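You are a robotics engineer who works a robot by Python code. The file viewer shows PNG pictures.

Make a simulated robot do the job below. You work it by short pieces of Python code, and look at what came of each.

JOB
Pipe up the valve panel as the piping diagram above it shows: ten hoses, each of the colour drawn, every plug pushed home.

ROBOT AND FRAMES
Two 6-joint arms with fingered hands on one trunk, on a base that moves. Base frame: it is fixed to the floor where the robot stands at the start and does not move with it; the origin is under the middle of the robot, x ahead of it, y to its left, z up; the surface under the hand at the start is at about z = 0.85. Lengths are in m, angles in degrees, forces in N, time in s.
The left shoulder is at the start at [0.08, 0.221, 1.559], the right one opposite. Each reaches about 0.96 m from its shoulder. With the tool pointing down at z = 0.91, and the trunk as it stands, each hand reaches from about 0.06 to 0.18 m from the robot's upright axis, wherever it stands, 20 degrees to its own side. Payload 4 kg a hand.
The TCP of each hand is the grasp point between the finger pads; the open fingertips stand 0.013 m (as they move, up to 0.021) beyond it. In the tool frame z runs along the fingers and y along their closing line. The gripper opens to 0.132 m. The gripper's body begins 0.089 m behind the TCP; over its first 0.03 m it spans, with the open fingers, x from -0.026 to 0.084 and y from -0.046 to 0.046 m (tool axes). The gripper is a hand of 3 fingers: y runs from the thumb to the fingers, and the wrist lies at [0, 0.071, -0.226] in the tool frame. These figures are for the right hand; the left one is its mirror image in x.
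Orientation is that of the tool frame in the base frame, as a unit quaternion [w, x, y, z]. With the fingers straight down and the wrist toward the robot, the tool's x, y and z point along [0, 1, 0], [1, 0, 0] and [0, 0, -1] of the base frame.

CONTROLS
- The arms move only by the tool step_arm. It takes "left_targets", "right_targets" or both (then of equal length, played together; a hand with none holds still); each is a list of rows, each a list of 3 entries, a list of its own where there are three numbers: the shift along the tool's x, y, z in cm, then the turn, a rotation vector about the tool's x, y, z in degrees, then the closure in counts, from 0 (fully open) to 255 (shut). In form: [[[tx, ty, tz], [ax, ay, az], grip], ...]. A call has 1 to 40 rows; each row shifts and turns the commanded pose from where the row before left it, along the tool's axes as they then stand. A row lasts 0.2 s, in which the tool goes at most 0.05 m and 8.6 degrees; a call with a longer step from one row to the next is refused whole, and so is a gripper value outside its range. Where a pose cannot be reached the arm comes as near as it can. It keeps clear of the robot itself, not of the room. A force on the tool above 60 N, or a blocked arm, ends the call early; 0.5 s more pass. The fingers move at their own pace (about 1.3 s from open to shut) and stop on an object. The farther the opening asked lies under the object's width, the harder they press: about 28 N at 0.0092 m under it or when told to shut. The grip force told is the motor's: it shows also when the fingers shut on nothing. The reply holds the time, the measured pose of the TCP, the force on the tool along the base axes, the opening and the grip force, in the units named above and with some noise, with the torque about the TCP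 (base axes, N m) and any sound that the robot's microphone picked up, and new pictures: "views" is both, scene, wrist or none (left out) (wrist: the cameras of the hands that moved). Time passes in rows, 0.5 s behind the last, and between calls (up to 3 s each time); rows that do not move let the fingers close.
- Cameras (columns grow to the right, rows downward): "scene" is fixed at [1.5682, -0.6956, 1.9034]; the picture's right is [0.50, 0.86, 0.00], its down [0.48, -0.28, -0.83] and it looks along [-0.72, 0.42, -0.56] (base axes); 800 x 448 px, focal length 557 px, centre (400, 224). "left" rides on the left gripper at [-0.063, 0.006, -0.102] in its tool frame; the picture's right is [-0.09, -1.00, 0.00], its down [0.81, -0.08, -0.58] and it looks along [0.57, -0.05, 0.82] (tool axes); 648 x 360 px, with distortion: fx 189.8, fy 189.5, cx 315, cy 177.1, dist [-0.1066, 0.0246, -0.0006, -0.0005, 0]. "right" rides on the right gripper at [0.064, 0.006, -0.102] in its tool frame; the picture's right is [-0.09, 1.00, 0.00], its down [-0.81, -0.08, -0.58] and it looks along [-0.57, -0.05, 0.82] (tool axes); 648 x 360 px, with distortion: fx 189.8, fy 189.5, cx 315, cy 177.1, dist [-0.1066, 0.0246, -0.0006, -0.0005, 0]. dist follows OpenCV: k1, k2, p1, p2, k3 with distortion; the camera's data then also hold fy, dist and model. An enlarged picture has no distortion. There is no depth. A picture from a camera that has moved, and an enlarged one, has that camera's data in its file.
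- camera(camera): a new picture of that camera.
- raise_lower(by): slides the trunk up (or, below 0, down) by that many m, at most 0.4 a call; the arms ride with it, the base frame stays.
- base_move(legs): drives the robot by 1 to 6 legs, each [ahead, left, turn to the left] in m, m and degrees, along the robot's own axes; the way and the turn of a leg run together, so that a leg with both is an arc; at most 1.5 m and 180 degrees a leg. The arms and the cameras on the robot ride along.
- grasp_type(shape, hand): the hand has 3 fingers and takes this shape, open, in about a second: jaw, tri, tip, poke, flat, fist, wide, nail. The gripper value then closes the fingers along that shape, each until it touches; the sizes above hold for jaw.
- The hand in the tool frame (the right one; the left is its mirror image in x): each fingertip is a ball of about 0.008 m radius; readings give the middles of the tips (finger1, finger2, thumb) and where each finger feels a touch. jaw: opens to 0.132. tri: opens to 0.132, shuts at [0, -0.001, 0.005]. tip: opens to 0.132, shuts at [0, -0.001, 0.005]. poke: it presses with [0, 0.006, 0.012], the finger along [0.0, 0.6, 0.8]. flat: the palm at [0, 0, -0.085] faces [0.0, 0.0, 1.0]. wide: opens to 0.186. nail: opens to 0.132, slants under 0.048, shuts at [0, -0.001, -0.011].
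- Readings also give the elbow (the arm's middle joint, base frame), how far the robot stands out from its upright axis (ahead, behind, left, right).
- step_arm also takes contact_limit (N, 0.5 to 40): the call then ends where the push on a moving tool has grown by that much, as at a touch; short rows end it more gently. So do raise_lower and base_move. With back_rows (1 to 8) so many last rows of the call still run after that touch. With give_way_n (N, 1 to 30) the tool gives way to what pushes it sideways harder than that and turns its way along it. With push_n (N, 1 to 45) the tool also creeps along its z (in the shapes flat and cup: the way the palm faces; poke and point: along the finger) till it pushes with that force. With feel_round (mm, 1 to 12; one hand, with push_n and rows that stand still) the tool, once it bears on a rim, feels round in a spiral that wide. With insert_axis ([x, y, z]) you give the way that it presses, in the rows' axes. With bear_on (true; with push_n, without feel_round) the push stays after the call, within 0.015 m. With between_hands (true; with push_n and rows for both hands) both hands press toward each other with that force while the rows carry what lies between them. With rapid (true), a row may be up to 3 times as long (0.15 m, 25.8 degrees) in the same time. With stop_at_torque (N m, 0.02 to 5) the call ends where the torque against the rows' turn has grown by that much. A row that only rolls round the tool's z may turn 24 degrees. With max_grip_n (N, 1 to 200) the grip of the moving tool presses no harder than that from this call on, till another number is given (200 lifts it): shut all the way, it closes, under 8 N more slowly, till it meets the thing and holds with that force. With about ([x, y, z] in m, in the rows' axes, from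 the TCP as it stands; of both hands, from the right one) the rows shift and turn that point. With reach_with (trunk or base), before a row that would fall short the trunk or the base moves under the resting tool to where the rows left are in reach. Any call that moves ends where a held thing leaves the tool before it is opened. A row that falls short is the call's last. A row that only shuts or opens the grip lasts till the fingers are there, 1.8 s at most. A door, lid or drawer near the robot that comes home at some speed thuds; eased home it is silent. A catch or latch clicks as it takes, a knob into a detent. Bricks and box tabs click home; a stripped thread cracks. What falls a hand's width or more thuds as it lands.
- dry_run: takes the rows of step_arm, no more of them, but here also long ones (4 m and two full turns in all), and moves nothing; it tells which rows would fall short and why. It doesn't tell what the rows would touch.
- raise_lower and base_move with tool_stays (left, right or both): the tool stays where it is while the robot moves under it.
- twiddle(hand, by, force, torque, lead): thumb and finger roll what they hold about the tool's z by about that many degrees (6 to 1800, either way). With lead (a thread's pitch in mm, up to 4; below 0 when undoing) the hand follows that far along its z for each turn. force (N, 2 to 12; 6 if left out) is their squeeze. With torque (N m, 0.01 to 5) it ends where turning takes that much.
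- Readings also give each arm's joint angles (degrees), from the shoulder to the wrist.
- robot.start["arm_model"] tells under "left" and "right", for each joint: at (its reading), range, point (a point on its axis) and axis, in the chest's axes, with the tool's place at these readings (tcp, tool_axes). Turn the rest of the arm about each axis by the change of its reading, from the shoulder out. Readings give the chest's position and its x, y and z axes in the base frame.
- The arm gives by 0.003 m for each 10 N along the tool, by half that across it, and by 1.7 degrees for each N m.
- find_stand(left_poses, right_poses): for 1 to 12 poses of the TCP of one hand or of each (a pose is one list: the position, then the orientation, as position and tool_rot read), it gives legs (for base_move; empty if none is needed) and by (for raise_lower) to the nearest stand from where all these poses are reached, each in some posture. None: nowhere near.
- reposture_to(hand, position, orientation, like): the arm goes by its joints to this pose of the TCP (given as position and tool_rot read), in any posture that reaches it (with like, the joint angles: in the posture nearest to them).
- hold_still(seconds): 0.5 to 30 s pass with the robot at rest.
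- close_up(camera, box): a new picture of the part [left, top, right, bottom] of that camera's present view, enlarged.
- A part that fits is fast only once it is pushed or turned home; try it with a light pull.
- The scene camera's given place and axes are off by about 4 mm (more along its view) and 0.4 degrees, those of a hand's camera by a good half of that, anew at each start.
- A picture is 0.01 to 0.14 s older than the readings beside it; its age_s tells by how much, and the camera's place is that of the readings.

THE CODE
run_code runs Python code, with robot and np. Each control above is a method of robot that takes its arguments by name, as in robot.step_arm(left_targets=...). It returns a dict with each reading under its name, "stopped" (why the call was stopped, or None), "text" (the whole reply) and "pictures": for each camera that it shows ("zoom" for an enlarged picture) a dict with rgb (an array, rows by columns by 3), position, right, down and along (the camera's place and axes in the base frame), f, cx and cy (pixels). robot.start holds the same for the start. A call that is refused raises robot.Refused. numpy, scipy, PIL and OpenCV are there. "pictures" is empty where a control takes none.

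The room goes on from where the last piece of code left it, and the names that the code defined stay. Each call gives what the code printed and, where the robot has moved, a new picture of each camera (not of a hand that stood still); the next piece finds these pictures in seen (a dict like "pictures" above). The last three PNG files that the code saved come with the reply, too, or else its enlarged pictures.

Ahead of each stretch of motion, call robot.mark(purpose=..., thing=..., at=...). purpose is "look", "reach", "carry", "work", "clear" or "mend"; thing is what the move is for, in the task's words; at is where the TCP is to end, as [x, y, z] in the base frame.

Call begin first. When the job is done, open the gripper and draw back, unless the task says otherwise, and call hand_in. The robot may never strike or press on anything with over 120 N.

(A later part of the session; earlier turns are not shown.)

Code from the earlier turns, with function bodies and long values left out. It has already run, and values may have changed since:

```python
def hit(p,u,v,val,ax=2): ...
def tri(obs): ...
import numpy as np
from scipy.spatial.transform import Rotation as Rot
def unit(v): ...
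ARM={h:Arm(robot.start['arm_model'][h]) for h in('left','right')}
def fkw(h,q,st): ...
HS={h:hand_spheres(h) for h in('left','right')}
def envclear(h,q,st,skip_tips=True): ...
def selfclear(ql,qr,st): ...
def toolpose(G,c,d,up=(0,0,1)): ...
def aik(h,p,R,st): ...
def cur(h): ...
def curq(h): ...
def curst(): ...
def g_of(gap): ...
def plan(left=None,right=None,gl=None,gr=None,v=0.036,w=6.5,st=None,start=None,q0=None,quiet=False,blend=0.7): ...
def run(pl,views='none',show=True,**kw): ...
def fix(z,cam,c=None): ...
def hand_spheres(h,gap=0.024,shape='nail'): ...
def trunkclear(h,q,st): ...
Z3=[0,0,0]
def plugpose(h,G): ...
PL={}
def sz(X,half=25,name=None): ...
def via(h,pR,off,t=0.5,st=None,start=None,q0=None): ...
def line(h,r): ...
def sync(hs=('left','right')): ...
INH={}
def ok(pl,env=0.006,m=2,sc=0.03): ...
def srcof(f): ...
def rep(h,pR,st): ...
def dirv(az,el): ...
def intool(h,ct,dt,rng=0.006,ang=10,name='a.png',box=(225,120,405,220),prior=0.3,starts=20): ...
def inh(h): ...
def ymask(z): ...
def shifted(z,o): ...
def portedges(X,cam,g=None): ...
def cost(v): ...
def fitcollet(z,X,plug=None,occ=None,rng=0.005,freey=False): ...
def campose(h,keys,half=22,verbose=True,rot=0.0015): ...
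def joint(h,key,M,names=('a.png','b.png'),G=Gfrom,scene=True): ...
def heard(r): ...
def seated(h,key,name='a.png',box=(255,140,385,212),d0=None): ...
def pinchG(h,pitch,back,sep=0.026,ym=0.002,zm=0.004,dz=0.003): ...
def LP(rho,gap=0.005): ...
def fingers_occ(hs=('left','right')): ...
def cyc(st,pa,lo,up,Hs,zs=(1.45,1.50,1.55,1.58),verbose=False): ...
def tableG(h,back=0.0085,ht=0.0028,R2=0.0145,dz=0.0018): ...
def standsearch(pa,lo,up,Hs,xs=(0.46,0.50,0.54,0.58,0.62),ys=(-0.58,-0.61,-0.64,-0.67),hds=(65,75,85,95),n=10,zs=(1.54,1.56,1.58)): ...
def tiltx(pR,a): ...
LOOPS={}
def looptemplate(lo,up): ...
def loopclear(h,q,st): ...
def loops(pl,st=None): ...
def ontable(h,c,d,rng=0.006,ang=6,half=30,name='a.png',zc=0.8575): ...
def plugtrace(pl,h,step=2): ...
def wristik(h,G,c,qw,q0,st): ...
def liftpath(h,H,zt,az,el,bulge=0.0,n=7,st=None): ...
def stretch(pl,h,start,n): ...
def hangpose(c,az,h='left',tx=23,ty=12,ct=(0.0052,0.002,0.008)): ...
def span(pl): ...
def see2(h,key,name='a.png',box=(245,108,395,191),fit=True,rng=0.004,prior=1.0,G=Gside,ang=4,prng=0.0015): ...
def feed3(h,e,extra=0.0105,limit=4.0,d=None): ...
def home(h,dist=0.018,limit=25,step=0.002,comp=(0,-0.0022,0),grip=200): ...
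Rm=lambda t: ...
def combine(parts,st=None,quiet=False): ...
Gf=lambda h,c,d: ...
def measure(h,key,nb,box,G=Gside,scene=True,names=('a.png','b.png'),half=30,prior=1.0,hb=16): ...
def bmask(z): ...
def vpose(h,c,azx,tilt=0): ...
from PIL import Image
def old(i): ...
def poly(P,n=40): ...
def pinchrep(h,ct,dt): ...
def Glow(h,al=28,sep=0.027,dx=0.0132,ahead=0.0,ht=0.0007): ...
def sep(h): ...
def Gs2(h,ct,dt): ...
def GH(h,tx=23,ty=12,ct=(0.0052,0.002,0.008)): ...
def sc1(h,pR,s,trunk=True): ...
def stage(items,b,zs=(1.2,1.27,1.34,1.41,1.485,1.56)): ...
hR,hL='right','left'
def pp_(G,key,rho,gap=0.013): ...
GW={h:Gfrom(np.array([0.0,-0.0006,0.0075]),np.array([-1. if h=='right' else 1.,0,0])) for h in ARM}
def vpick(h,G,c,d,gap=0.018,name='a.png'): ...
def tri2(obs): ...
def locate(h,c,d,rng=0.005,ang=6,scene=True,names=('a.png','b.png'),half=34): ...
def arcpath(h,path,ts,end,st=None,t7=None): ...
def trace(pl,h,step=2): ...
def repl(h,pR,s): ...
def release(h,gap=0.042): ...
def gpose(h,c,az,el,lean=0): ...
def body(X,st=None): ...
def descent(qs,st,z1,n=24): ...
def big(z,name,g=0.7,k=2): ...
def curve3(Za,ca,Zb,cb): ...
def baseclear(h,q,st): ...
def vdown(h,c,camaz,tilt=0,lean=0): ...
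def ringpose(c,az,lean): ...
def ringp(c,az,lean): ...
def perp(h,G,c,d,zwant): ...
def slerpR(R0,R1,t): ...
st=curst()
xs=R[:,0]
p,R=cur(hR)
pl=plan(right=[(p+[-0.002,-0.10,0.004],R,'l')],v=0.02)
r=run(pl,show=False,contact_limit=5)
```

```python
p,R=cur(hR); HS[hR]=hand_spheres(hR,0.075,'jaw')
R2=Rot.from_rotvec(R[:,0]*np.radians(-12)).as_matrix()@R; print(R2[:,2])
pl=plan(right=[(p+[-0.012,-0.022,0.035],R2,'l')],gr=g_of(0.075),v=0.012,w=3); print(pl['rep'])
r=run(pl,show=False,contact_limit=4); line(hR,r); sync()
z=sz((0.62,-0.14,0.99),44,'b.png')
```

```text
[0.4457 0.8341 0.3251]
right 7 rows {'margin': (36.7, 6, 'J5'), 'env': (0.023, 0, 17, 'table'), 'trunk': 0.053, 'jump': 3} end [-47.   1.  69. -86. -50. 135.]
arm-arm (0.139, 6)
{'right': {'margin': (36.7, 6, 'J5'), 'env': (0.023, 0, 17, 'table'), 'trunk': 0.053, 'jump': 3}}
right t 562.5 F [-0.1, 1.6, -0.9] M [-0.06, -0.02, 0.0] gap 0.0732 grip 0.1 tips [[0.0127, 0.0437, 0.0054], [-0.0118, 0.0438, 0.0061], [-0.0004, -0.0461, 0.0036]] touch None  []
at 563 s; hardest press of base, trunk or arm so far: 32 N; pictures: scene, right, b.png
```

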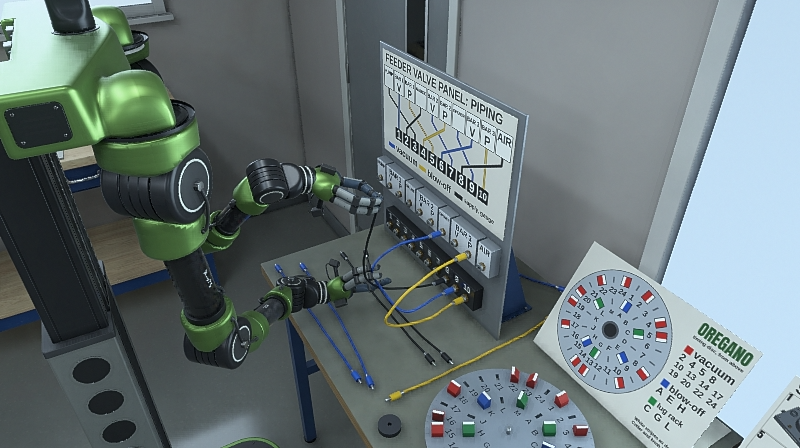

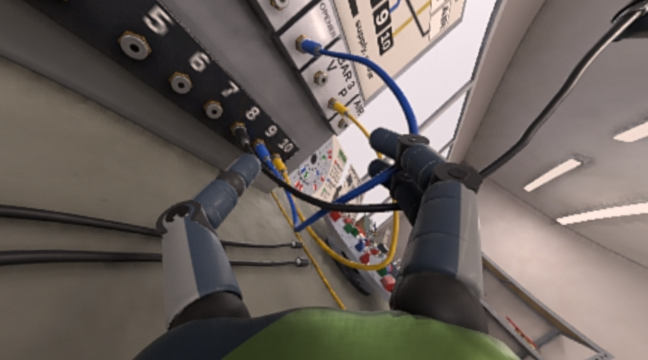

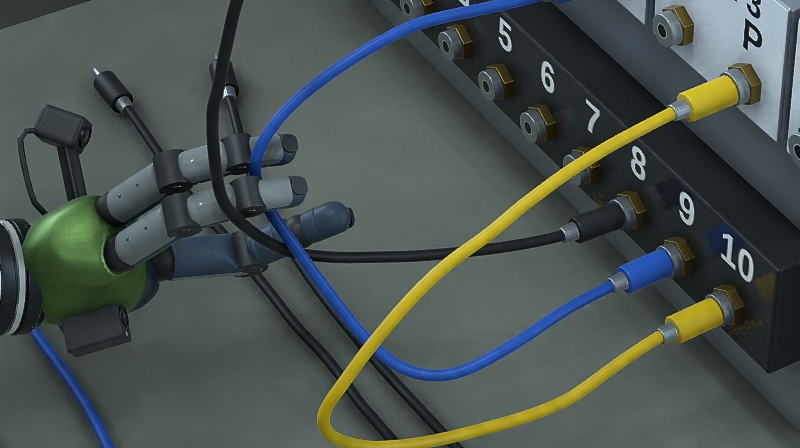

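```python
p,R=cur(hR); print(p)
pl=plan(right=[(p+[-0.004,-0.065,0.008],R,'l')],v=0.02,w=3); print(pl['rep'])
r=run(pl,show=False,contact_limit=5); line(hR,r); sync()
z=sz((0.62,-0.18,0.99),44,'b.png')
```

```text
[ 0.5746 -0.1716  0.9846]
right 6 rows {'margin': (36.9, 0, 'J5'), 'env': (0.051, 0, 24, 'table'), 'trunk': 0.047, 'jump': 2} end [-56.  -6.  78. -83. -59. 134.]
arm-arm (0.114, 5)
{'right': {'margin': (36.9, 0, 'J5'), 'env': (0.051, 0, 24, 'table'), 'trunk': 0.047, 'jump': 2}}
right t 564.5 F [0.2, 1.8, 0.2] M [-0.05, -0.02, 0.04] gap 0.0753 grip 0.0 tips [[0.0114, 0.0456, 0.0048], [-0.012, 0.0457, 0.0048], [-0.0004, -0.0461, 0.0036]] touch None stopped in row 4 (right hand): the force on the tool changed by as muc []
at 565 s; hardest press of base, trunk or arm so far: 32 N; pictures: scene, right, b.png
```

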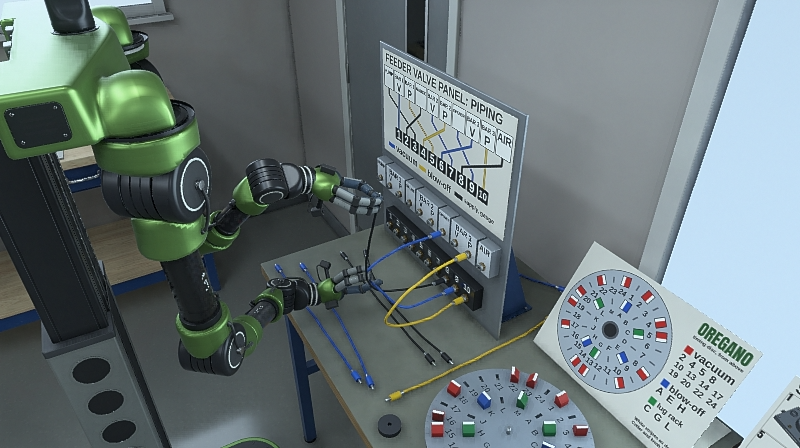

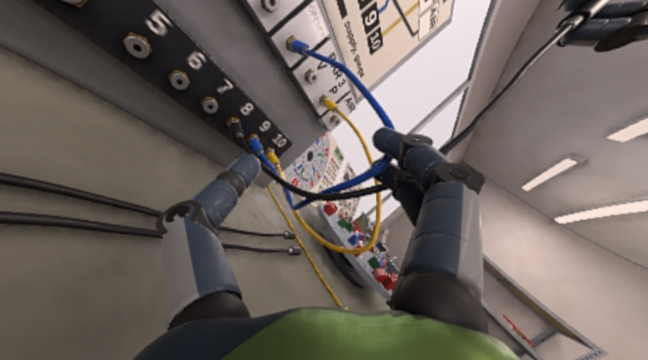

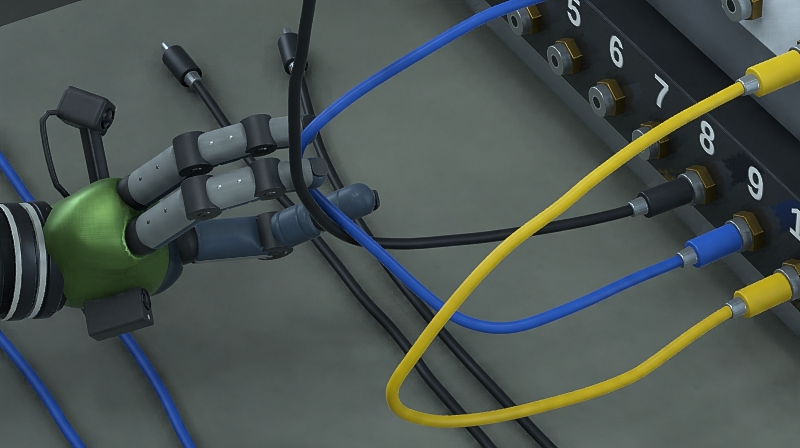

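```python
p,R=cur(hR); print(p)
pl=plan(right=[(p+[-0.003,-0.04,0.012],R,'l')],v=0.02,w=3); print(pl['rep'])
r=run(pl,show=False,contact_limit=8); line(hR,r); sync()
z=sz((0.62,-0.16,0.99),48,'b.png')
```

```text
[ 0.5706 -0.1947  0.9877]
right 5 rows {'margin': (38.1, 0, 'J5'), 'env': (0.055, 0, 24, 'table'), 'trunk': 0.047, 'jump': 2} end [-56.  -6.  79. -82. -59. 132.]
arm-arm (0.107, 4)
{'right': {'margin': (38.1, 0, 'J5'), 'env': (0.055, 0, 24, 'table'), 'trunk': 0.047, 'jump': 2}}
right t 566.8 F [0.5, 0.3, 0.9] M [-0.01, -0.01, 0.01] gap 0.0736 grip 0.0 tips [[0.0114, 0.0456, 0.0048], [-0.0124, 0.045, 0.0053], [-0.0004, -0.0461, 0.0036]] touch None  []
at 567 s; hardest press of base, trunk or arm so far: 32 N; pictures: scene, right, b.png
```

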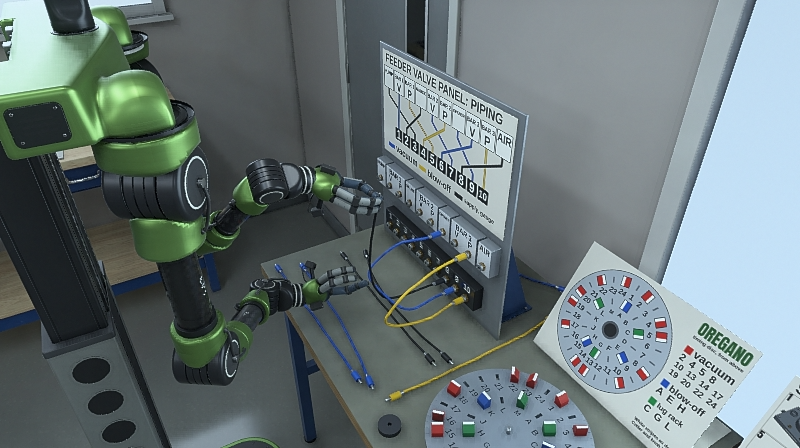

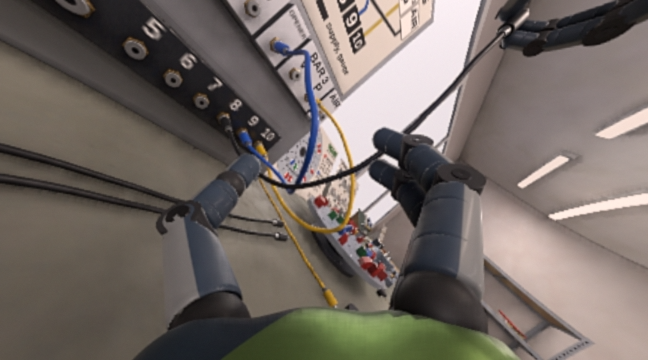

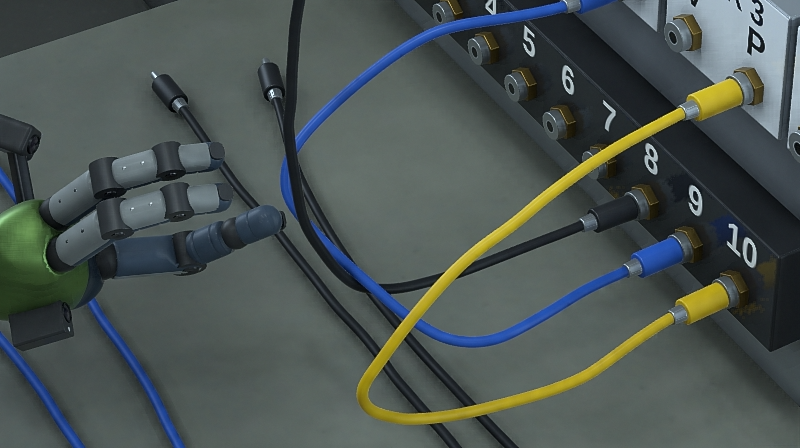

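```python
sync(); st=curst(); p,R=cur(hR); HS[hR]=hand_spheres(hR,0.05,'jaw'); HS[hL]=hand_spheres(hL,0.012,'jaw')
c0,d0,_=plugpose(hL,INH[hL])
LOOPS['L7']=poly([(0.621,-0.005,0.934),(0.621,-0.06,0.93),(0.62,-0.16,0.93),(0.625,-0.21,1.0),(0.635,-0.22,1.12),c0-0.02*d0],60)
wr=toolpose(GH(hR),(0.78,-0.46,0.88),dirv(275,-68),(0.15,-1,0.6)); print(rep(hR,wr,st))
w1=(p+[0.012,-0.06,0.004],R,'l'); q1=aik(hR,w1[0],w1[1],st)[0]
plR=plan(right=[w1,via(hR,wr,(0.0,-0.045,0.02),0.45,q0=q1),(*wr,'j')],gr=g_of(0.04),v=0.04,w=8,blend=1.2); loops(plR)
print([np.round(p_,2).tolist() for p_,_ in plR['poses'][hR][::3]])
cE=np.array([0.655,-0.447,0.822]); eL=perp(hL,INH[hL],cE,dirv(268,-35),(1,0,-1))
W=arcpath(hL,[(0.64,-0.27,1.21),(0.63,-0.345,1.12),(0.635,-0.405,1.015),(0.647,-0.44,0.91),cE],(0.14,0.36,0.6,0.82,1),eL)
plL=plan(left=W,v=0.032,w=8,blend=1.2); trace(plL,hL,3)
for dl in(6,10,14): pl=combine({hR:(plR,0),hL:(plL,dl)})
```

```text
[2, -31, 123, -26, -86, -101] m23/J2 env 0.067 table tr 0.01
right 27 rows {'margin': (24.0, 26, 'J2'), 'env': (0.03, 21, 14, 'table'), 'trunk': 0.014, 'jump': 11} end [   2.  -31.  123.  -26.  -86. -101.]
arm-arm (0.094, 3)
right loops (0.044, 'L7', 7, 39) row 8 [45, 60, 61, 55, 48, 47, 50, 46, 44, 46, 51, 59, 62, 59, 58, 61, 67, 76, 89, 106, 125, 145, 166, 186, 207, 217, 219]
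[[0.57, -0.24, 1.0], [0.6, -0.29, 1.01], [0.64, -0.28, 1.01], [0.67, -0.27, 1.0], [0.71, -0.28, 0.98], [0.73, -0.3, 0.94], [0.75, -0.33, 0.91], [0.77, -0.38, 0.89], [0.78, -0.44, 0.88]]
left 31 rows {'margin': (7.7, 5, 'J2'), 'env': (0.038, 27, 9, 'table'), 'trunk': 0.049, 'jump': 7} end [-39. -18.  74. 116. -58.  14.]
arm-arm (-0.074, 20)
0 [ 0.648 -0.215  1.26 ] d [0.17 0.26 0.95] hose side [0.14 0.29 0.95] [-50, 3, 133, -52, -80, -64]
3 [ 0.641 -0.266  1.213] d [-0.04  0.48  0.88] hose side [-0.06  0.5   0.86] [-46, -7, 139, -33, -78, -54]
6 [ 0.635 -0.308  1.164] d [-0.23  0.72  0.65] hose side [-0.25  0.74  0.62] [-41, -16, 139, -13, -77, -42]
9 [ 0.631 -0.345  1.118] d [-0.36  0.88  0.31] hose side [-0.37  0.89  0.28] [-36, -23, 136, 7, -73, -35]
12 [ 0.632 -0.371  1.075] d [-0.46  0.89 -0.08] hose side [-0.46  0.88 -0.12] [-34, -26, 130, 23, -71, -25]
15 [ 0.634 -0.395  1.032] d [-0.48  0.75 -0.46] hose side [-0.47  0.73 -0.5 ] [-32, -28, 123, 41, -68, -19]
18 [ 0.638 -0.414  0.988] d [-0.45  0.47 -0.76] hose side [-0.43  0.44 -0.79] [-32, -28, 114, 57, -66, -11]
21 [ 0.643 -0.429  0.943] d [-0.38  0.1  -0.92] hose side [-0.36  0.07 -0.93] [-34, -27, 104, 72, -64, -4]
24 [ 0.648 -0.441  0.898] d [-0.26 -0.29 -0.92] hose side [-0.24 -0.32 -0.92] [-36, -25, 93, 89, -62, 2]
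27 [ 0.652 -0.444  0.852] d [-0.13 -0.64 -0.76] hose side [-0.1  -0.67 -0.74] [-38, -21, 82, 105, -59, 10]
30 [ 0.655 -0.447  0.822] d [-0.03 -0.82 -0.57] hose side [-0.   -0.84 -0.55] [-39, -18, 74, 116, -58, 14]
30 [ 0.655 -0.447  0.822] d [-0.03 -0.82 -0.57] hose side [-0.   -0.84 -0.55] [-39, -18, 74, 116, -58, 14]
37 rows, arm-arm (0.039, 19)
41 rows, arm-arm (0.058, 21)
45 rows, arm-arm (0.075, 38)
at 567 s; hardest press of base, trunk or arm so far: 32 N; pictures: none, as the robot has not moved
```

```python
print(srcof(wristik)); q0=curq(hL); out=[]
for cE in((0.64,-0.45,0.85),):
  for q5 in range(-155,-10,20):
    for q6 in(-100,-80,-60,-40,-20):
        for q7 in(-165,-145,-125,-105):
            try: q,pR=wristik(hL,INH[hL],np.array(cE),np.array([q5,q6,q7],float),np.array([-50,-15,80,q5,q6,q7],float),st)
            except Exception as ex: continue
            F=pR[1]@INH[hL][0].T; d=F[:,0]; c=pR[0]-F@INH[hL][1]
            if np.linalg.norm(c-cE)>0.003: continue
            out.append((round(float(np.degrees(np.arccos(d@dirv(270,-25))))),np.round(q).astype(int).tolist(),d.round(2).tolist(),pR[1][:,2].round(2).tolist(),round(ARM[hL].margin(q).min()),envclear(hL,q,st)[0].round(3),round(trunkclear(hL,q,st),2)))
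for o in sorted(out,key=lambda t:t[0])[:22]: print(o)
```

```text
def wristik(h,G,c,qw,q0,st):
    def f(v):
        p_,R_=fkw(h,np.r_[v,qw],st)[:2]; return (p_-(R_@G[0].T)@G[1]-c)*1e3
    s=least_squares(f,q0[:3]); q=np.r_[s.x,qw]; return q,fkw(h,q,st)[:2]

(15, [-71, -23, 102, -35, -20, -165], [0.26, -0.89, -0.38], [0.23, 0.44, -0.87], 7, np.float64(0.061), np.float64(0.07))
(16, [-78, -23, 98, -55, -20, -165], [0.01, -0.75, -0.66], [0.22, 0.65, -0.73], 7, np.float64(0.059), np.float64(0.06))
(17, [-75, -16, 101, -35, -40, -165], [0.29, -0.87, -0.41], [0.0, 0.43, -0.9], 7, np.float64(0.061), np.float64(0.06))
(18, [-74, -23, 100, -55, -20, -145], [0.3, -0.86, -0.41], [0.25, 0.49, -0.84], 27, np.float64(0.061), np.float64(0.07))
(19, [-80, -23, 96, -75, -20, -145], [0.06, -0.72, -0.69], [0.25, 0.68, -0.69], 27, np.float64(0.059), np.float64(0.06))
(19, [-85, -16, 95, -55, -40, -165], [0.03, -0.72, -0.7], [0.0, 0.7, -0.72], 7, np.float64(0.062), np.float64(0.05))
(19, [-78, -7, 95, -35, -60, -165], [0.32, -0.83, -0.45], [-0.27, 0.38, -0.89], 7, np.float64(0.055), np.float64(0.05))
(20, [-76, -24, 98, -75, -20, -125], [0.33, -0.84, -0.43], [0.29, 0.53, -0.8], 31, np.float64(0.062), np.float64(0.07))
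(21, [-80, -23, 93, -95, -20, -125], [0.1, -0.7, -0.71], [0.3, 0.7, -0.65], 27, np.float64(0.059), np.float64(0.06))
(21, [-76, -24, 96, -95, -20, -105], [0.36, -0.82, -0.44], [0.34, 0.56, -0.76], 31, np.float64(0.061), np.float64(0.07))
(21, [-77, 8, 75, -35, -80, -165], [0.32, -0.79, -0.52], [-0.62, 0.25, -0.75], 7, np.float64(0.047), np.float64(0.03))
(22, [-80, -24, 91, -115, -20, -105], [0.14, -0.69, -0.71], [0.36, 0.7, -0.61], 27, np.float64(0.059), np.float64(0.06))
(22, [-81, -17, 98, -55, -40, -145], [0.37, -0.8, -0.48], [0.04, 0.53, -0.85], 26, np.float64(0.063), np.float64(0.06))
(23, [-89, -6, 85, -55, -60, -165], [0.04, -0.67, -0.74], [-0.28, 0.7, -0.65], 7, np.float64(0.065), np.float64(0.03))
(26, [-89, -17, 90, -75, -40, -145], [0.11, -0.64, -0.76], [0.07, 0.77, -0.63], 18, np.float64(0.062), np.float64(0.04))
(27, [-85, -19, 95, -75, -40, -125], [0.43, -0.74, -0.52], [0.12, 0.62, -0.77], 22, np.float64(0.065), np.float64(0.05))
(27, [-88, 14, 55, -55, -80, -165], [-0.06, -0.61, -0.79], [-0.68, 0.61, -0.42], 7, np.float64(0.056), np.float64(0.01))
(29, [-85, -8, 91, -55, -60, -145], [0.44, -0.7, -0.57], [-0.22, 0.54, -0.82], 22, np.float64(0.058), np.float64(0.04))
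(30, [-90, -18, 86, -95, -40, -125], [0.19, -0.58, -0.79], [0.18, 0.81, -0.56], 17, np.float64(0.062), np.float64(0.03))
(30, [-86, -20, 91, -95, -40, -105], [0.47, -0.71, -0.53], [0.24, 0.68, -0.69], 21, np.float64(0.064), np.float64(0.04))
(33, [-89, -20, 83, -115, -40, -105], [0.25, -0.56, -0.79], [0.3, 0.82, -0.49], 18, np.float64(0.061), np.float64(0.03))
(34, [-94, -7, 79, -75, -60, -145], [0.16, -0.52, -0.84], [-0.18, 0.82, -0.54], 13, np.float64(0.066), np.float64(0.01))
at 567 s; hardest press of base, trunk or arm so far: 32 N; pictures: none, as the robot has not moved
```

```python
cE=np.array([0.645,-0.447,0.828]); qE,eL=wristik(hL,INH[hL],cE,np.array([-45,-26,-160.]),np.array([-74,-23,100.]),st); print(rep(hL,eL,st))
W=arcpath(hL,[(0.64,-0.27,1.21),(0.632,-0.345,1.12),(0.634,-0.405,1.015),(0.64,-0.44,0.91),cE],(0.16,0.4,0.65,0.85,1),eL,t7=(0.2,0.48,0.72,0.9,1))
plL=plan(left=W,v=0.032,w=8,blend=1.2); trace(plL,hL,3)
for c,az,el in(((0.79,-0.41,0.93),275,-75),((0.80,-0.43,0.90),290,-80),((0.82,-0.42,0.92),300,-85),((0.80,-0.42,0.90),90,-85)):
    print(c,rep(hR,toolpose(GH(hR),c,dirv(az,el),(0.15,-1,0.0)),st))
```

```text
[-75, -19, 96, -45, -26, -160] m11/J5 env 0.057 table tr 0.07
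left 21 rows {'margin': (9.9, 5, 'J2'), 'env': (0.056, 18, 7, 'table'), 'trunk': 0.047, 'jump': 6} end [ -75.  -19.   96.  -45.  -25. -161.]
arm-arm (-0.06, 17)
0 [ 0.648 -0.215  1.261] d [0.22 0.24 0.95] hose side [0.19 0.26 0.95] [-50, 3, 133, -54, -79, -66]
3 [ 0.641 -0.265  1.213] d [0.54 0.12 0.83] hose side [0.52 0.15 0.84] [-53, -5, 136, -53, -71, -82]
6 [ 0.636 -0.313  1.159] d [ 0.79 -0.09  0.6 ] hose side [ 0.78 -0.05  0.62] [-57, -13, 137, -52, -62, -99]
9 [ 0.633 -0.356  1.1  ] d [ 0.89 -0.34  0.31] hose side [ 0.89 -0.3   0.33] [-62, -19, 135, -50, -55, -114]
12 [ 0.634 -0.394  1.033] d [ 0.81 -0.59  0.01] hose side [ 0.83 -0.56  0.03] [-67, -23, 128, -49, -46, -129]
15 [ 0.638 -0.426  0.951] d [ 0.58 -0.77 -0.27] hose side [ 0.61 -0.75 -0.25] [-72, -24, 118, -47, -37, -144]
18 [ 0.643 -0.444  0.859] d [ 0.29 -0.85 -0.44] hose side [ 0.33 -0.84 -0.43] [-74, -21, 102, -45, -28, -157]
20 [ 0.645 -0.447  0.828] d [ 0.2  -0.86 -0.48] hose side [ 0.24 -0.85 -0.47] [-75, -19, 96, -45, -25, -161]
(0.79, -0.41, 0.93) [6, -27, 129, -24, -87, -106] m17/J2 env 0.082 table tr 0.01
(0.8, -0.43, 0.9) [8, -34, 127, -26, -73, -102] m19/J2 env 0.064 table tr -0.00
(0.82, -0.42, 0.92) [17, -35, 130, -20, -67, -110] m16/J2 env 0.077 table tr -0.03
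(0.8, -0.42, 0.9) [18, -41, 127, -17, -50, -105] m20/J2 env 0.059 table tr -0.05
at 567 s; hardest press of base, trunk or arm so far: 32 N; pictures: none, as the robot has not moved
```

```python
qLs=plL['QQ'][hL]
for qW in([-5,-12,105,-35,-70,20],[0,-8,100,-35,-75,0],[5,-8,100,-30,-80,-20],[0,-15,108,-30,-75,-20],[8,-10,105,-30,-80,-40]):
    qW=np.array(qW,float); pR=fkw(hR,qW,st)[:2]; print(qW,pR[0].round(3),pR[1][:,2].round(2),rep(hR,pR,st),round(min(selfclear(q,qW,st) for q in qLs),3),loopclear(hR,qW,st)[0])
```

```text
[ -5. -12. 105. -35. -70.  20.] [ 0.852 -0.172  0.977] [ 0.42  0.87 -0.25] [-5, -12, 105, -35, -70, 20] m41/J2 env 0.049 wheel tr 0.03 0.036 0.034
[  0.  -8. 100. -35. -75.   0.] [ 0.874 -0.168  0.938] [ 0.35  0.83 -0.44] [0, -8, 100, -35, -75, 0] m40/J4 env 0.016 wheel tr 0.04 0.067 0.061
[  5.  -8. 100. -30. -80. -20.] [ 0.879 -0.197  0.902] [ 0.22  0.73 -0.65] [5, -8, 100, -30, -80, -20] m34/J4 env -0.010 wheel tr 0.04 0.081 0.098
[  0. -15. 108. -30. -75. -20.] [ 0.833 -0.213  0.926] [ 0.12  0.81 -0.57] [0, -15, 108, -30, -75, -20] m38/J2 env 0.024 wheel tr 0.02 0.058 0.068
[  8. -10. 105. -30. -80. -40.] [ 0.877 -0.217  0.911] [ 0.09  0.68 -0.73] [8, -10, 105, -30, -80, -40] m34/J4 env 0.005 wheel tr 0.03 0.088 0.108
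at 567 s; hardest press of base, trunk or arm so far: 32 N; pictures: none, as the robot has not moved
```

```python
rng=np.random.default_rng(1); qF=np.array([-30,-15,96,-23,-98,-62.]); qC=curq(hR); res=[]; qLs2=qLs[8::3]+[qLs[-1]]
for k in range(900):
    qW=np.array([rng.uniform(-15,25),rng.uniform(-25,10),rng.uniform(85,125),rng.uniform(-50,10),rng.uniform(-108,-60),rng.uniform(-100,0)])
    e_=envclear(hR,qW,st)[0]; t_=trunkclear(hR,qW,st)
    if e_<0.04 or t_<0.03: continue
    a_=min(selfclear(q,qW,st) for q in qLs2)
    if a_<0.055: continue
    res.append((float(np.abs(qW-qF)[:3].sum()*2+np.abs(qW-qF)[3:].sum()*0.5),np.round(qW).astype(int).tolist(),fkw(hR,qW,st)[0].round(3).tolist(),round(e_,3),round(t_,3),round(a_,3)))
for r_ in sorted(res)[:10]: print(r_)
```

```text
(96.86771817609133, [-2, 3, 97, -23, -102, -60], [0.766, -0.203, 0.904], np.float64(0.043), np.float64(0.096), np.float64(0.062))
(117.05327510075526, [0, 6, 98, -22, -85, -68], [0.776, -0.118, 0.957], np.float64(0.082), np.float64(0.116), np.float64(0.062))
(124.68878647193844, [-2, -1, 102, -49, -81, -49], [0.866, -0.14, 0.975], np.float64(0.083), np.float64(0.079), np.float64(0.066))
(125.17846370914403, [2, -1, 98, -14, -73, -87], [0.74, -0.17, 0.906], np.float64(0.043), np.float64(0.079), np.float64(0.074))
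(125.70432767188564, [-5, -1, 110, -9, -94, -41], [0.702, -0.154, 0.991], np.float64(0.113), np.float64(0.073), np.float64(0.058))
(126.48972967316381, [4, -3, 100, 9, -89, -70], [0.677, -0.205, 0.927], np.float64(0.044), np.float64(0.071), np.float64(0.082))
(127.64547009652523, [-2, -2, 106, 10, -96, -45], [0.653, -0.189, 0.961], np.float64(0.078), np.float64(0.07), np.float64(0.061))
(127.97442984400801, [-3, -5, 117, -38, -97, -58], [0.824, -0.2, 1.011], np.float64(0.117), np.float64(0.057), np.float64(0.07))
(128.87373242275297, [0, -7, 115, -9, -96, -79], [0.706, -0.249, 0.958], np.float64(0.088), np.float64(0.047), np.float64(0.071))
(130.6626730143755, [-4, -6, 122, -33, -102, -68], [0.781, -0.231, 1.014], np.float64(0.132), np.float64(0.05), np.float64(0.07))
at 567 s; hardest press of base, trunk or arm so far: 32 N; pictures: none, as the robot has not moved
```

```python
res=[]
for k in range(1500):
    qW=np.array([rng.uniform(-5,25),rng.uniform(-25,0),rng.uniform(95,128),rng.uniform(-45,0),rng.uniform(-108,-80),rng.uniform(-100,-30)])
    p_=fkw(hR,qW,st)[0]
    if p_[1]>-0.28: continue
    e_=envclear(hR,qW,st)[0]; t_=trunkclear(hR,qW,st)
    if e_<0.04 or t_<0.025 or loopclear(hR,qW,st)[0]<0.04: continue
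    a_=min(selfclear(q,qW,st) for q in qLs2)
    if a_<0.05: continue
    res.append((round(float(np.abs(qW-qF)[:3].sum()*2+np.abs(qW-qF)[3:].sum()*0.5)),np.round(qW).astype(int).tolist(),p_.round(3).tolist(),round(float(e_),3),round(float(t_),3),round(float(a_),3)))
for r_ in sorted(res)[:8]: print(r_)
qW=np.array(sorted(res)[0][1],float); wr=fkw(hR,qW,st)[:2]
plR=plan(right=[w1,via(hR,wr,(0.0,-0.04,0.025),0.45,q0=q1),(*wr,'j')],gr=g_of(0.04),v=0.04,w=8.2,blend=1.2); loops(plR)
print([np.round(p_,2).tolist() for p_,_ in plR['poses'][hR][::3]])
for dl in(10,14,18): pl=combine({hR:(plR,0),hL:(plL,dl)})
```

```text
(100, [-1, -14, 111, -40, -102, -64], [0.835, -0.334, 0.895], 0.043, 0.026, 0.051)
(114, [1, -9, 105, -38, -106, -41], [0.861, -0.289, 0.9], 0.043, 0.042, 0.067)
(118, [-3, -14, 120, -43, -99, -53], [0.845, -0.281, 0.971], 0.082, 0.027, 0.051)
(121, [-1, -4, 106, -14, -99, -95], [0.724, -0.282, 0.911], 0.047, 0.06, 0.064)
(123, [5, -8, 111, -29, -106, -58], [0.838, -0.285, 0.921], 0.049, 0.043, 0.086)
(129, [-5, -20, 127, -30, -98, -64], [0.779, -0.322, 0.968], 0.11, 0.028, 0.058)
(130, [-3, -19, 125, -17, -104, -72], [0.727, -0.346, 0.95], 0.086, 0.025, 0.054)
(131, [1, -13, 117, -41, -105, -42], [0.876, -0.294, 0.956], 0.077, 0.027, 0.069)
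right 24 rows {'margin': (13.0, 23, 'J4'), 'env': (0.046, 23, 7, 'table'), 'trunk': 0.026, 'jump': 10} end [  -1.  -14.  111.  -40. -102.  -64.]
arm-arm (0.086, 5)
right loops (0.022, 'L9', 7, 25) row 14 [45, 59, 58, 49, 38, 35, 37, 30, 29, 35, 43, 50, 37, 25, 22, 32, 42, 54, 67, 79, 92, 105, 116, 119]
[[0.57, -0.24, 1.0], [0.6, -0.28, 1.02], [0.65, -0.26, 1.03], [0.69, -0.25, 1.03], [0.73, -0.25, 1.01], [0.77, -0.25, 0.97], [0.81, -0.27, 0.93], [0.83, -0.32, 0.9]]
31 rows, arm-arm (-0.006, 18)
35 rows, arm-arm (0.037, 21)
39 rows, arm-arm (0.051, 26)
at 567 s; hardest press of base, trunk or arm so far: 32 N; pictures: none, as the robot has not moved
```

```python
qW=np.array([-1,-17,120,-36,-101,-62.]); wr=fkw(hR,qW,st)[:2]; print(wr[0],rep(hR,wr,st))
plR=plan(right=[w1,via(hR,wr,(-0.005,-0.07,0.01),0.3,q0=q1),via(hR,wr,(0.0,-0.06,0.01),0.65,q0=q1),(*wr,'j')],gr=g_of(0.04),v=0.04,w=8.2,blend=1.2); loops(plR)
print([np.round(p_,2).tolist() for p_,_ in plR['poses'][hR][::3]])
pl=combine({hR:(plR,0),hL:(plL,17)}); print(pl['n'])
```

```text
[ 0.8227 -0.3235  0.9384] [-1, -17, 120, -36, -101, -62] m14/J4 env 0.083 table tr 0.02
right 23 rows {'margin': (14.0, 22, 'J4'), 'env': (0.065, 0, 24, 'table'), 'trunk': 0.022, 'jump': 11} end [  -1.  -17.  120.  -36. -101.  -62.]
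arm-arm (0.073, 7)
right loops (0.045, 'L7', 0, 38) row 0 [45, 60, 62, 59, 57, 60, 69, 67, 64, 62, 64, 71, 59, 55, 57, 63, 70, 77, 86, 95, 104, 112, 114]
[[0.57, -0.24, 1.0], [0.61, -0.29, 1.02], [0.65, -0.3, 1.03], [0.69, -0.29, 1.03], [0.74, -0.28, 1.01], [0.78, -0.28, 0.98], [0.8, -0.3, 0.95], [0.82, -0.32, 0.94]]
38 rows, arm-arm (0.054, 24)
38
at 567 s; hardest press of base, trunk or arm so far: 32 N; pictures: none, as the robot has not moved
```

```python
ok(pl); robot.mark(purpose='carry',thing='black hose, second plug to the front edge for the right hand to take',at=eL[0].tolist())
r=run(pl,show=False); line(hL,r); line(hR,r); sync()
z=sz((0.64,-0.3,0.9),80,'b.png')
ctL,dtL,_=intool(hL,(0.0001,-0.0002,0.0062),(1,0.05,-0.05),rng=0.004,ang=15,box=(250,120,390,198),name='a.png')
```

```text
left t 574.8 F [0.3, 0.7, -0.2] M [0.01, 0.0, 0.03] gap 0.0112 grip 9.7 tips [[-0.0113, 0.012, 0.0053], [0.0111, 0.0123, 0.0054], [-0.0002, -0.013, 0.0031]] touch [[-0.0107, 0.006, 0.0036], [0.0099, 0.0085, 0.0052], [0.0005, -0.0072, 0.0046]]  []
right t 574.8 F [-0.5, 0.8, 0.4] M [-0.03, 0.0, 0.0] gap 0.0404 grip 0.1 tips [[0.0117, 0.0265, 0.0052], [-0.0117, 0.0284, 0.0049], [-0.0001, -0.0286, 0.0046]] touch None  []
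left in tool [-0.8 -0.5  6.6] dir [ 0.994  0.078 -0.081] score 0.57
at 575 s; hardest press of base, trunk or arm so far: 32 N; pictures: scene, right, left, b.png, a.png
```

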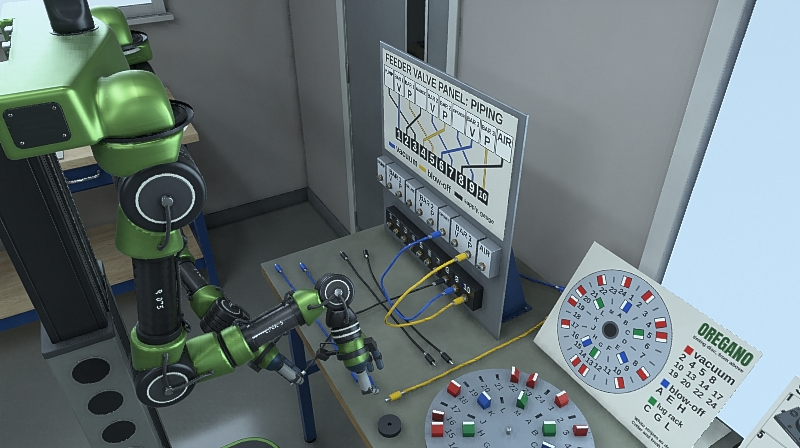

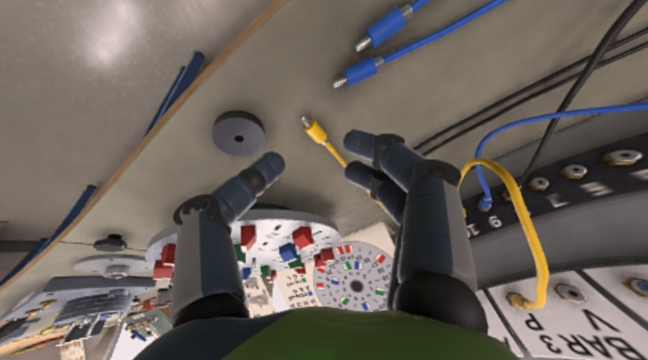

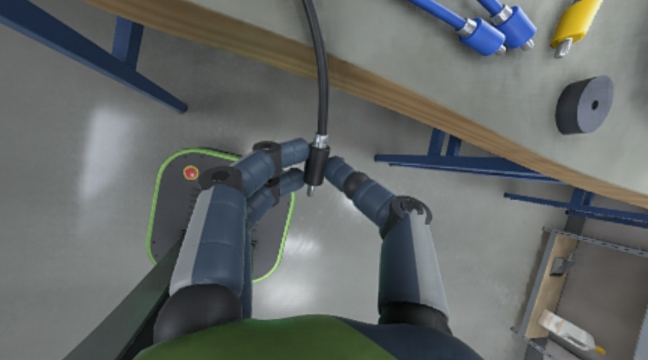

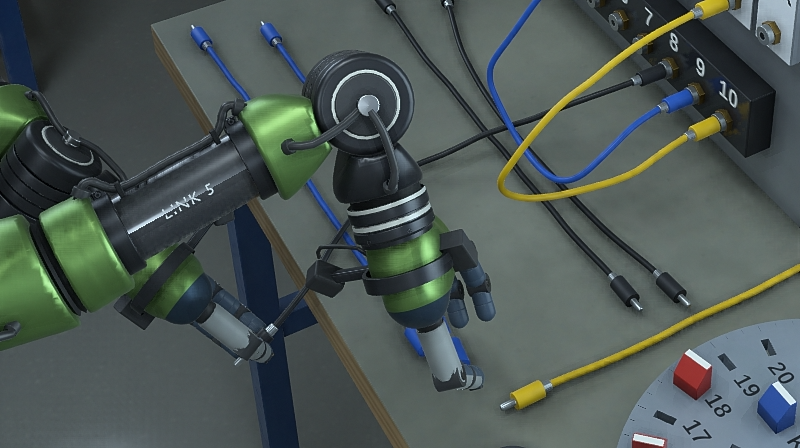

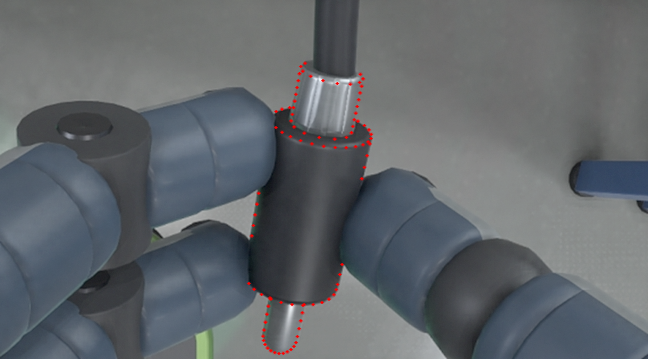

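```python
st=curst(); p,R=cur(hL); HS[hL]=hand_spheres(hL,0.04,'jaw'); HS[hR]=hand_spheres(hR,0.04,'jaw')
qWL=np.array([-30,-22,112,-25,-80,-110.]); wl=fkw(hL,qWL,st)[:2]; print(wl[0],wl[1][:,2].round(2),rep(hL,wl,st))
gpb=toolpose(GW[hL],*PL['b2a']); print(PL['b2a'],rep(hL,gpb,(*st[:3],1.575)))
cH=np.array([0.64,-0.432,0.795]); dH=dirv(275,-62)
gp=toolpose(GH(hR),cH,dH,(0,-1,0.6)); pre=(gp[0]+0.045*gp[1][:,0]-0.03*gp[1][:,2]+[0.01,0,0],gp[1]); print(rep(hR,gp,st),rep(hR,pre,st),pre[0])
```

```text
[ 0.4272 -0.4154  0.8543] [ 0.14 -0.18 -0.97] [-30, -22, 112, -25, -80, -110] m35/J2 env 0.002 table tr 0.07
(array([ 0.2822, -0.2781,  0.8575]), array([-0.9998, -0.0208,  0.    ])) [6, 10, 65, -2, -115, -3] m0/J4 env 0.014 table tr 0.15
[-32, -14, 97, -24, -102, -63] m13/J4 env 0.013 table tr 0.06 [-34, -22, 108, -24, -106, -63] m9/J4 env 0.059 table tr 0.08 [ 0.6592 -0.468   0.8356]
at 575 s; hardest press of base, trunk or arm so far: 32 N; pictures: none, as the robot has not moved
```

```python
qWL=np.array([-12,-14,112,-15,-92,-70.]); wl=fkw(hL,qWL,st)[:2]; print(wl[0],wl[1][:,2].round(2),rep(hL,wl,st))
w1L=(p-0.04*R[:,2]+[-0.01,0,0.005],R,'l')
plL=plan(left=[w1L,via(hL,wl,(0,-0.02,0.03),0.4,q0=aik(hL,w1L[0],R,st)[0]),(*wl,'j')],gl=g_of(0.04),v=0.04,w=8,blend=1.0)
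plL['rows'][hL]=[[Z3,Z3,g_of(0.04)]]+[[a,b_,g_of(0.04)] for a,b_,_ in plL['rows'][hL]]; plL['QQ'][hL]=[curq(hL)]+plL['QQ'][hL]; plL['poses'][hL]=[cur(hL)]+plL['poses'][hL]; plL['n']+=1
print([np.round(p_,2).tolist() for p_,_ in plL['poses'][hL][::3]])
plR=plan(right=[via(hR,pre,(0.01,-0.035,0.03),0.55),(*pre,'l')],gr=g_of(0.036),v=0.03,w=6)
print([np.round(p_,2).tolist() for p_,_ in plR['poses'][hR][::2]])
for dl in(5,8,11): pl=combine({hL:(plL,0),hR:(plR,dl)})
```

```text
[ 0.4191 -0.3015  0.8986] [ 0.45  0.22 -0.87] [-12, -14, 112, -15, -92, -70] m23/J4 env 0.036 table tr 0.04
left 26 rows {'margin': (10.2, 1, 'J5'), 'env': (0.031, 18, 14, 'table'), 'trunk': 0.035, 'jump': 5} end [-12. -14. 112. -15. -92. -70.]
arm-arm (0.12, 2)
[[0.64, -0.45, 0.83], [0.62, -0.46, 0.87], [0.59, -0.44, 0.87], [0.56, -0.43, 0.88], [0.54, -0.42, 0.88], [0.52, -0.39, 0.88], [0.5, -0.37, 0.89], [0.47, -0.34, 0.89], [0.43, -0.31, 0.9]]
right 11 rows {'margin': (8.5, 7, 'J4'), 'env': (0.054, 7, 0, 'table'), 'trunk': 0.023, 'jump': 4} end [ -34.  -22.  108.  -24. -106.  -63.]
arm-arm (-0.007, 10)
[[0.82, -0.33, 0.94], [0.78, -0.36, 0.92], [0.74, -0.4, 0.91], [0.71, -0.43, 0.89], [0.68, -0.46, 0.85], [0.66, -0.47, 0.84]]
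27 rows, arm-arm (0.035, 14)
27 rows, arm-arm (0.055, 17)
27 rows, arm-arm (0.086, 19)
at 575 s; hardest press of base, trunk or arm so far: 32 N; pictures: none, as the robot has not moved
```

```python
wl=(wl[0]+[0,-0.01,0.03],wl[1]); print(rep(hL,wl,st))
plL=plan(left=[w1L,via(hL,wl,(0,-0.02,0.04),0.4,q0=aik(hL,w1L[0],R,st)[0]),(*wl,'j')],gl=g_of(0.04),v=0.04,w=8.2,blend=1.0)
plL['rows'][hL]=[[Z3,Z3,g_of(0.04)]]+[[a,b_,g_of(0.04)] for a,b_,_ in plL['rows'][hL]]; plL['QQ'][hL]=[curq(hL)]+plL['QQ'][hL]; plL['poses'][hL]=[cur(hL)]+plL['poses'][hL]; plL['n']+=1
pl=combine({hL:(plL,0),hR:(plR,11)}); ok(pl)
robot.mark(purpose='reach',thing='black hose, second plug hanging over the front edge',at=gp[0].tolist())
r=run(pl,show=False); line(hR,r); sync()
Pr=robot.camera(camera=hR)['pictures'][hR]; big(Pr,'c.png',1.0); z=sz(cH,30,'b.png')
```

```text
[-12, -15, 118, -15, -97, -71] m18/J4 env 0.066 table tr 0.04
left 26 rows {'margin': (10.2, 1, 'J5'), 'env': (0.049, 7, 14, 'table'), 'trunk': 0.036, 'jump': 5} end [-12. -15. 118. -15. -97. -71.]
arm-arm (0.119, 2)
27 rows, arm-arm (0.092, 18)
right t 581.5 F [0.6, -0.2, 0.6] M [0.01, -0.03, -0.04] gap 0.0349 grip 0.0 tips [[0.012, 0.0272, 0.0062], [-0.0115, 0.0261, 0.0059], [-0.0008, -0.0277, 0.0036]] touch None  []
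at 582 s; hardest press of base, trunk or arm so far: 32 N; pictures: scene, right, left, c.png, b.png
```

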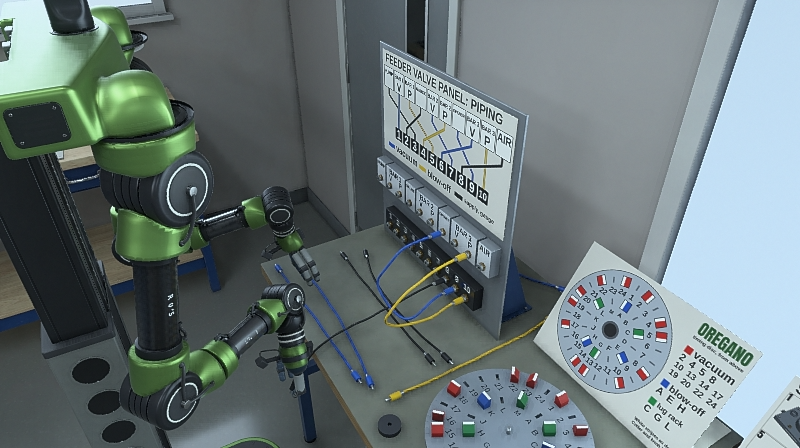

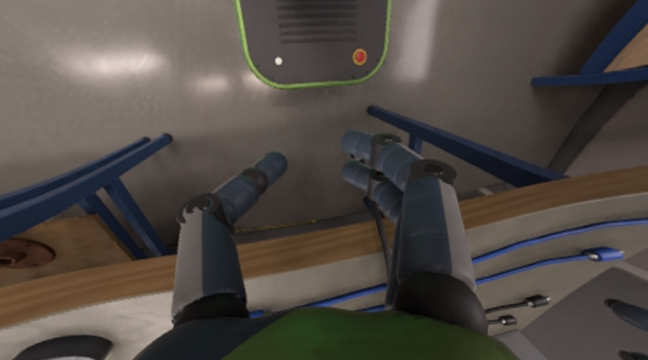

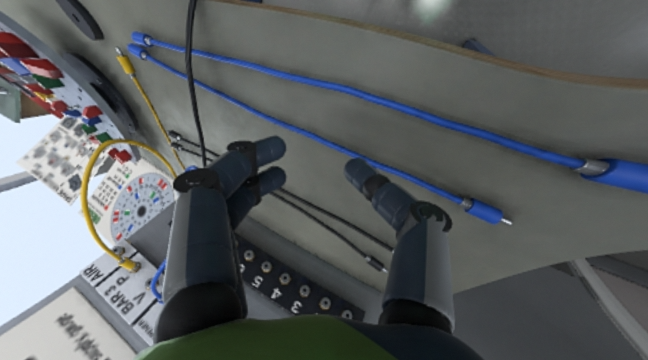

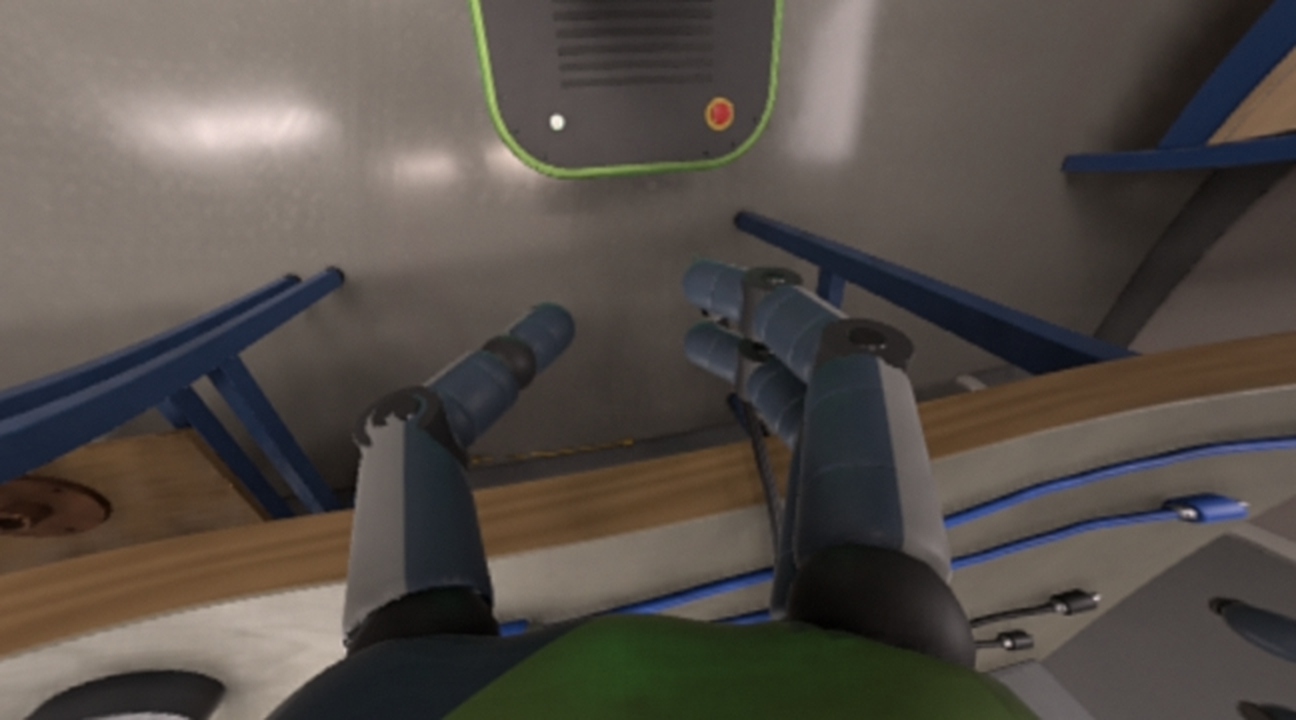

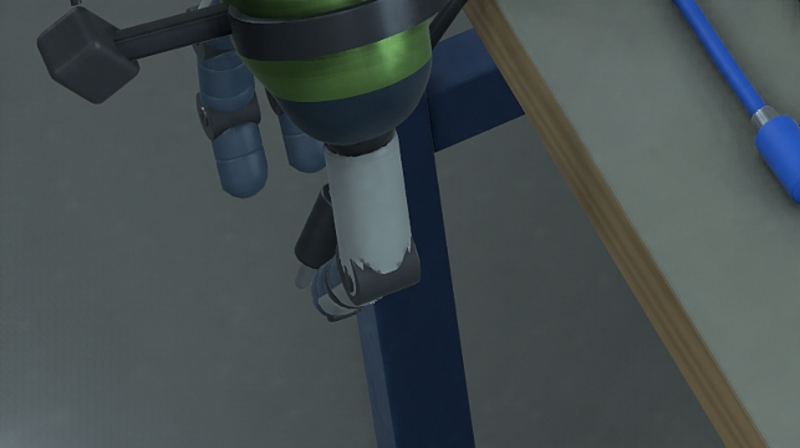

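```python
Prf=fix(Pr,hR); zs=fix(z,'scene')
tip,e_=tri([(Prf,353,157),(zs,301,283)]); print(tip,e_)
zq=fix(robot.close_up(camera=hR,box=[310,135,410,215])['pictures']['zoom'],hR); Image.fromarray((255*(zq['rgb']/255.)**0.6).astype(np.uint8)).save('a.png')
rear,e_=tri([(Prf,366,198),(zs,334,178)]); print(rear,e_, unit(tip-rear),np.linalg.norm(tip-rear))
```

```text
[ 0.6195 -0.4536  0.7725] [0.014691637714159466, 0.014691637714159591]
[ 0.6346 -0.4465  0.8357] [0.013034279952657457, 0.013034279952657537] [-0.2312 -0.1093 -0.9667] 0.06539296168351706
at 582 s; hardest press of base, trunk or arm so far: 32 N; pictures: a.png
```

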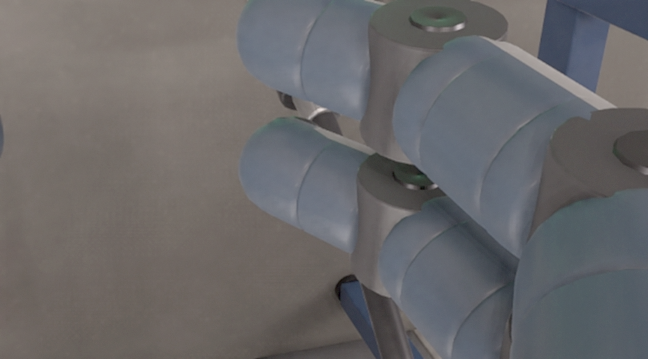

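```python
for zz in(0.74,0.77,0.80,0.83): print(zz,hit(zs,318,230,zz,2).round(3),hit(Prf,360,172,zz,2).round(3),hit(Prf,367,200,zz,2).round(3))
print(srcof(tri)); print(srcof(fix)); print(cur(hR)[0])
zq=fix(robot.close_up(camera=hR,box=[290,150,470,290])['pictures']['zoom'],hR); Image.fromarray((255*(zq['rgb']/255.)**0.6).astype(np.uint8)).save('a.png')
Pl=robot.camera(camera=hL)['pictures'][hL]
z2=sz((0.63,-0.40,0.83),36,'b.png')
```

```text
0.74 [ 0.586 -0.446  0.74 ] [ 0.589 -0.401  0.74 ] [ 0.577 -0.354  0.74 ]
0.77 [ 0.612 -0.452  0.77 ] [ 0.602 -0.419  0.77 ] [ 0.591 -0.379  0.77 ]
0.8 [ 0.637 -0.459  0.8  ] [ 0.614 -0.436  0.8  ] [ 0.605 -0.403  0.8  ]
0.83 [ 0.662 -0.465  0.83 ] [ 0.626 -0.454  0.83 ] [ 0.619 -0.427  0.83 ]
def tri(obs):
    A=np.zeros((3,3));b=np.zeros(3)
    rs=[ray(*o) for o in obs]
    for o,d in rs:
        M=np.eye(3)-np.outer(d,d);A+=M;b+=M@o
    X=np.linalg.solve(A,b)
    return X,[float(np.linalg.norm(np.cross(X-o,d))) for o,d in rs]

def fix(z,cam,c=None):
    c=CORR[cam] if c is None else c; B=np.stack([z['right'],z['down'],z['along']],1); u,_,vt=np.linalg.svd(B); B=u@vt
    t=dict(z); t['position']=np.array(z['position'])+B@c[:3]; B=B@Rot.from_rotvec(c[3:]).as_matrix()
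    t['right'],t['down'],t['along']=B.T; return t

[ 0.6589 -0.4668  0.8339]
at 582 s; hardest press of base, trunk or arm so far: 32 N; pictures: a.png, b.png
```

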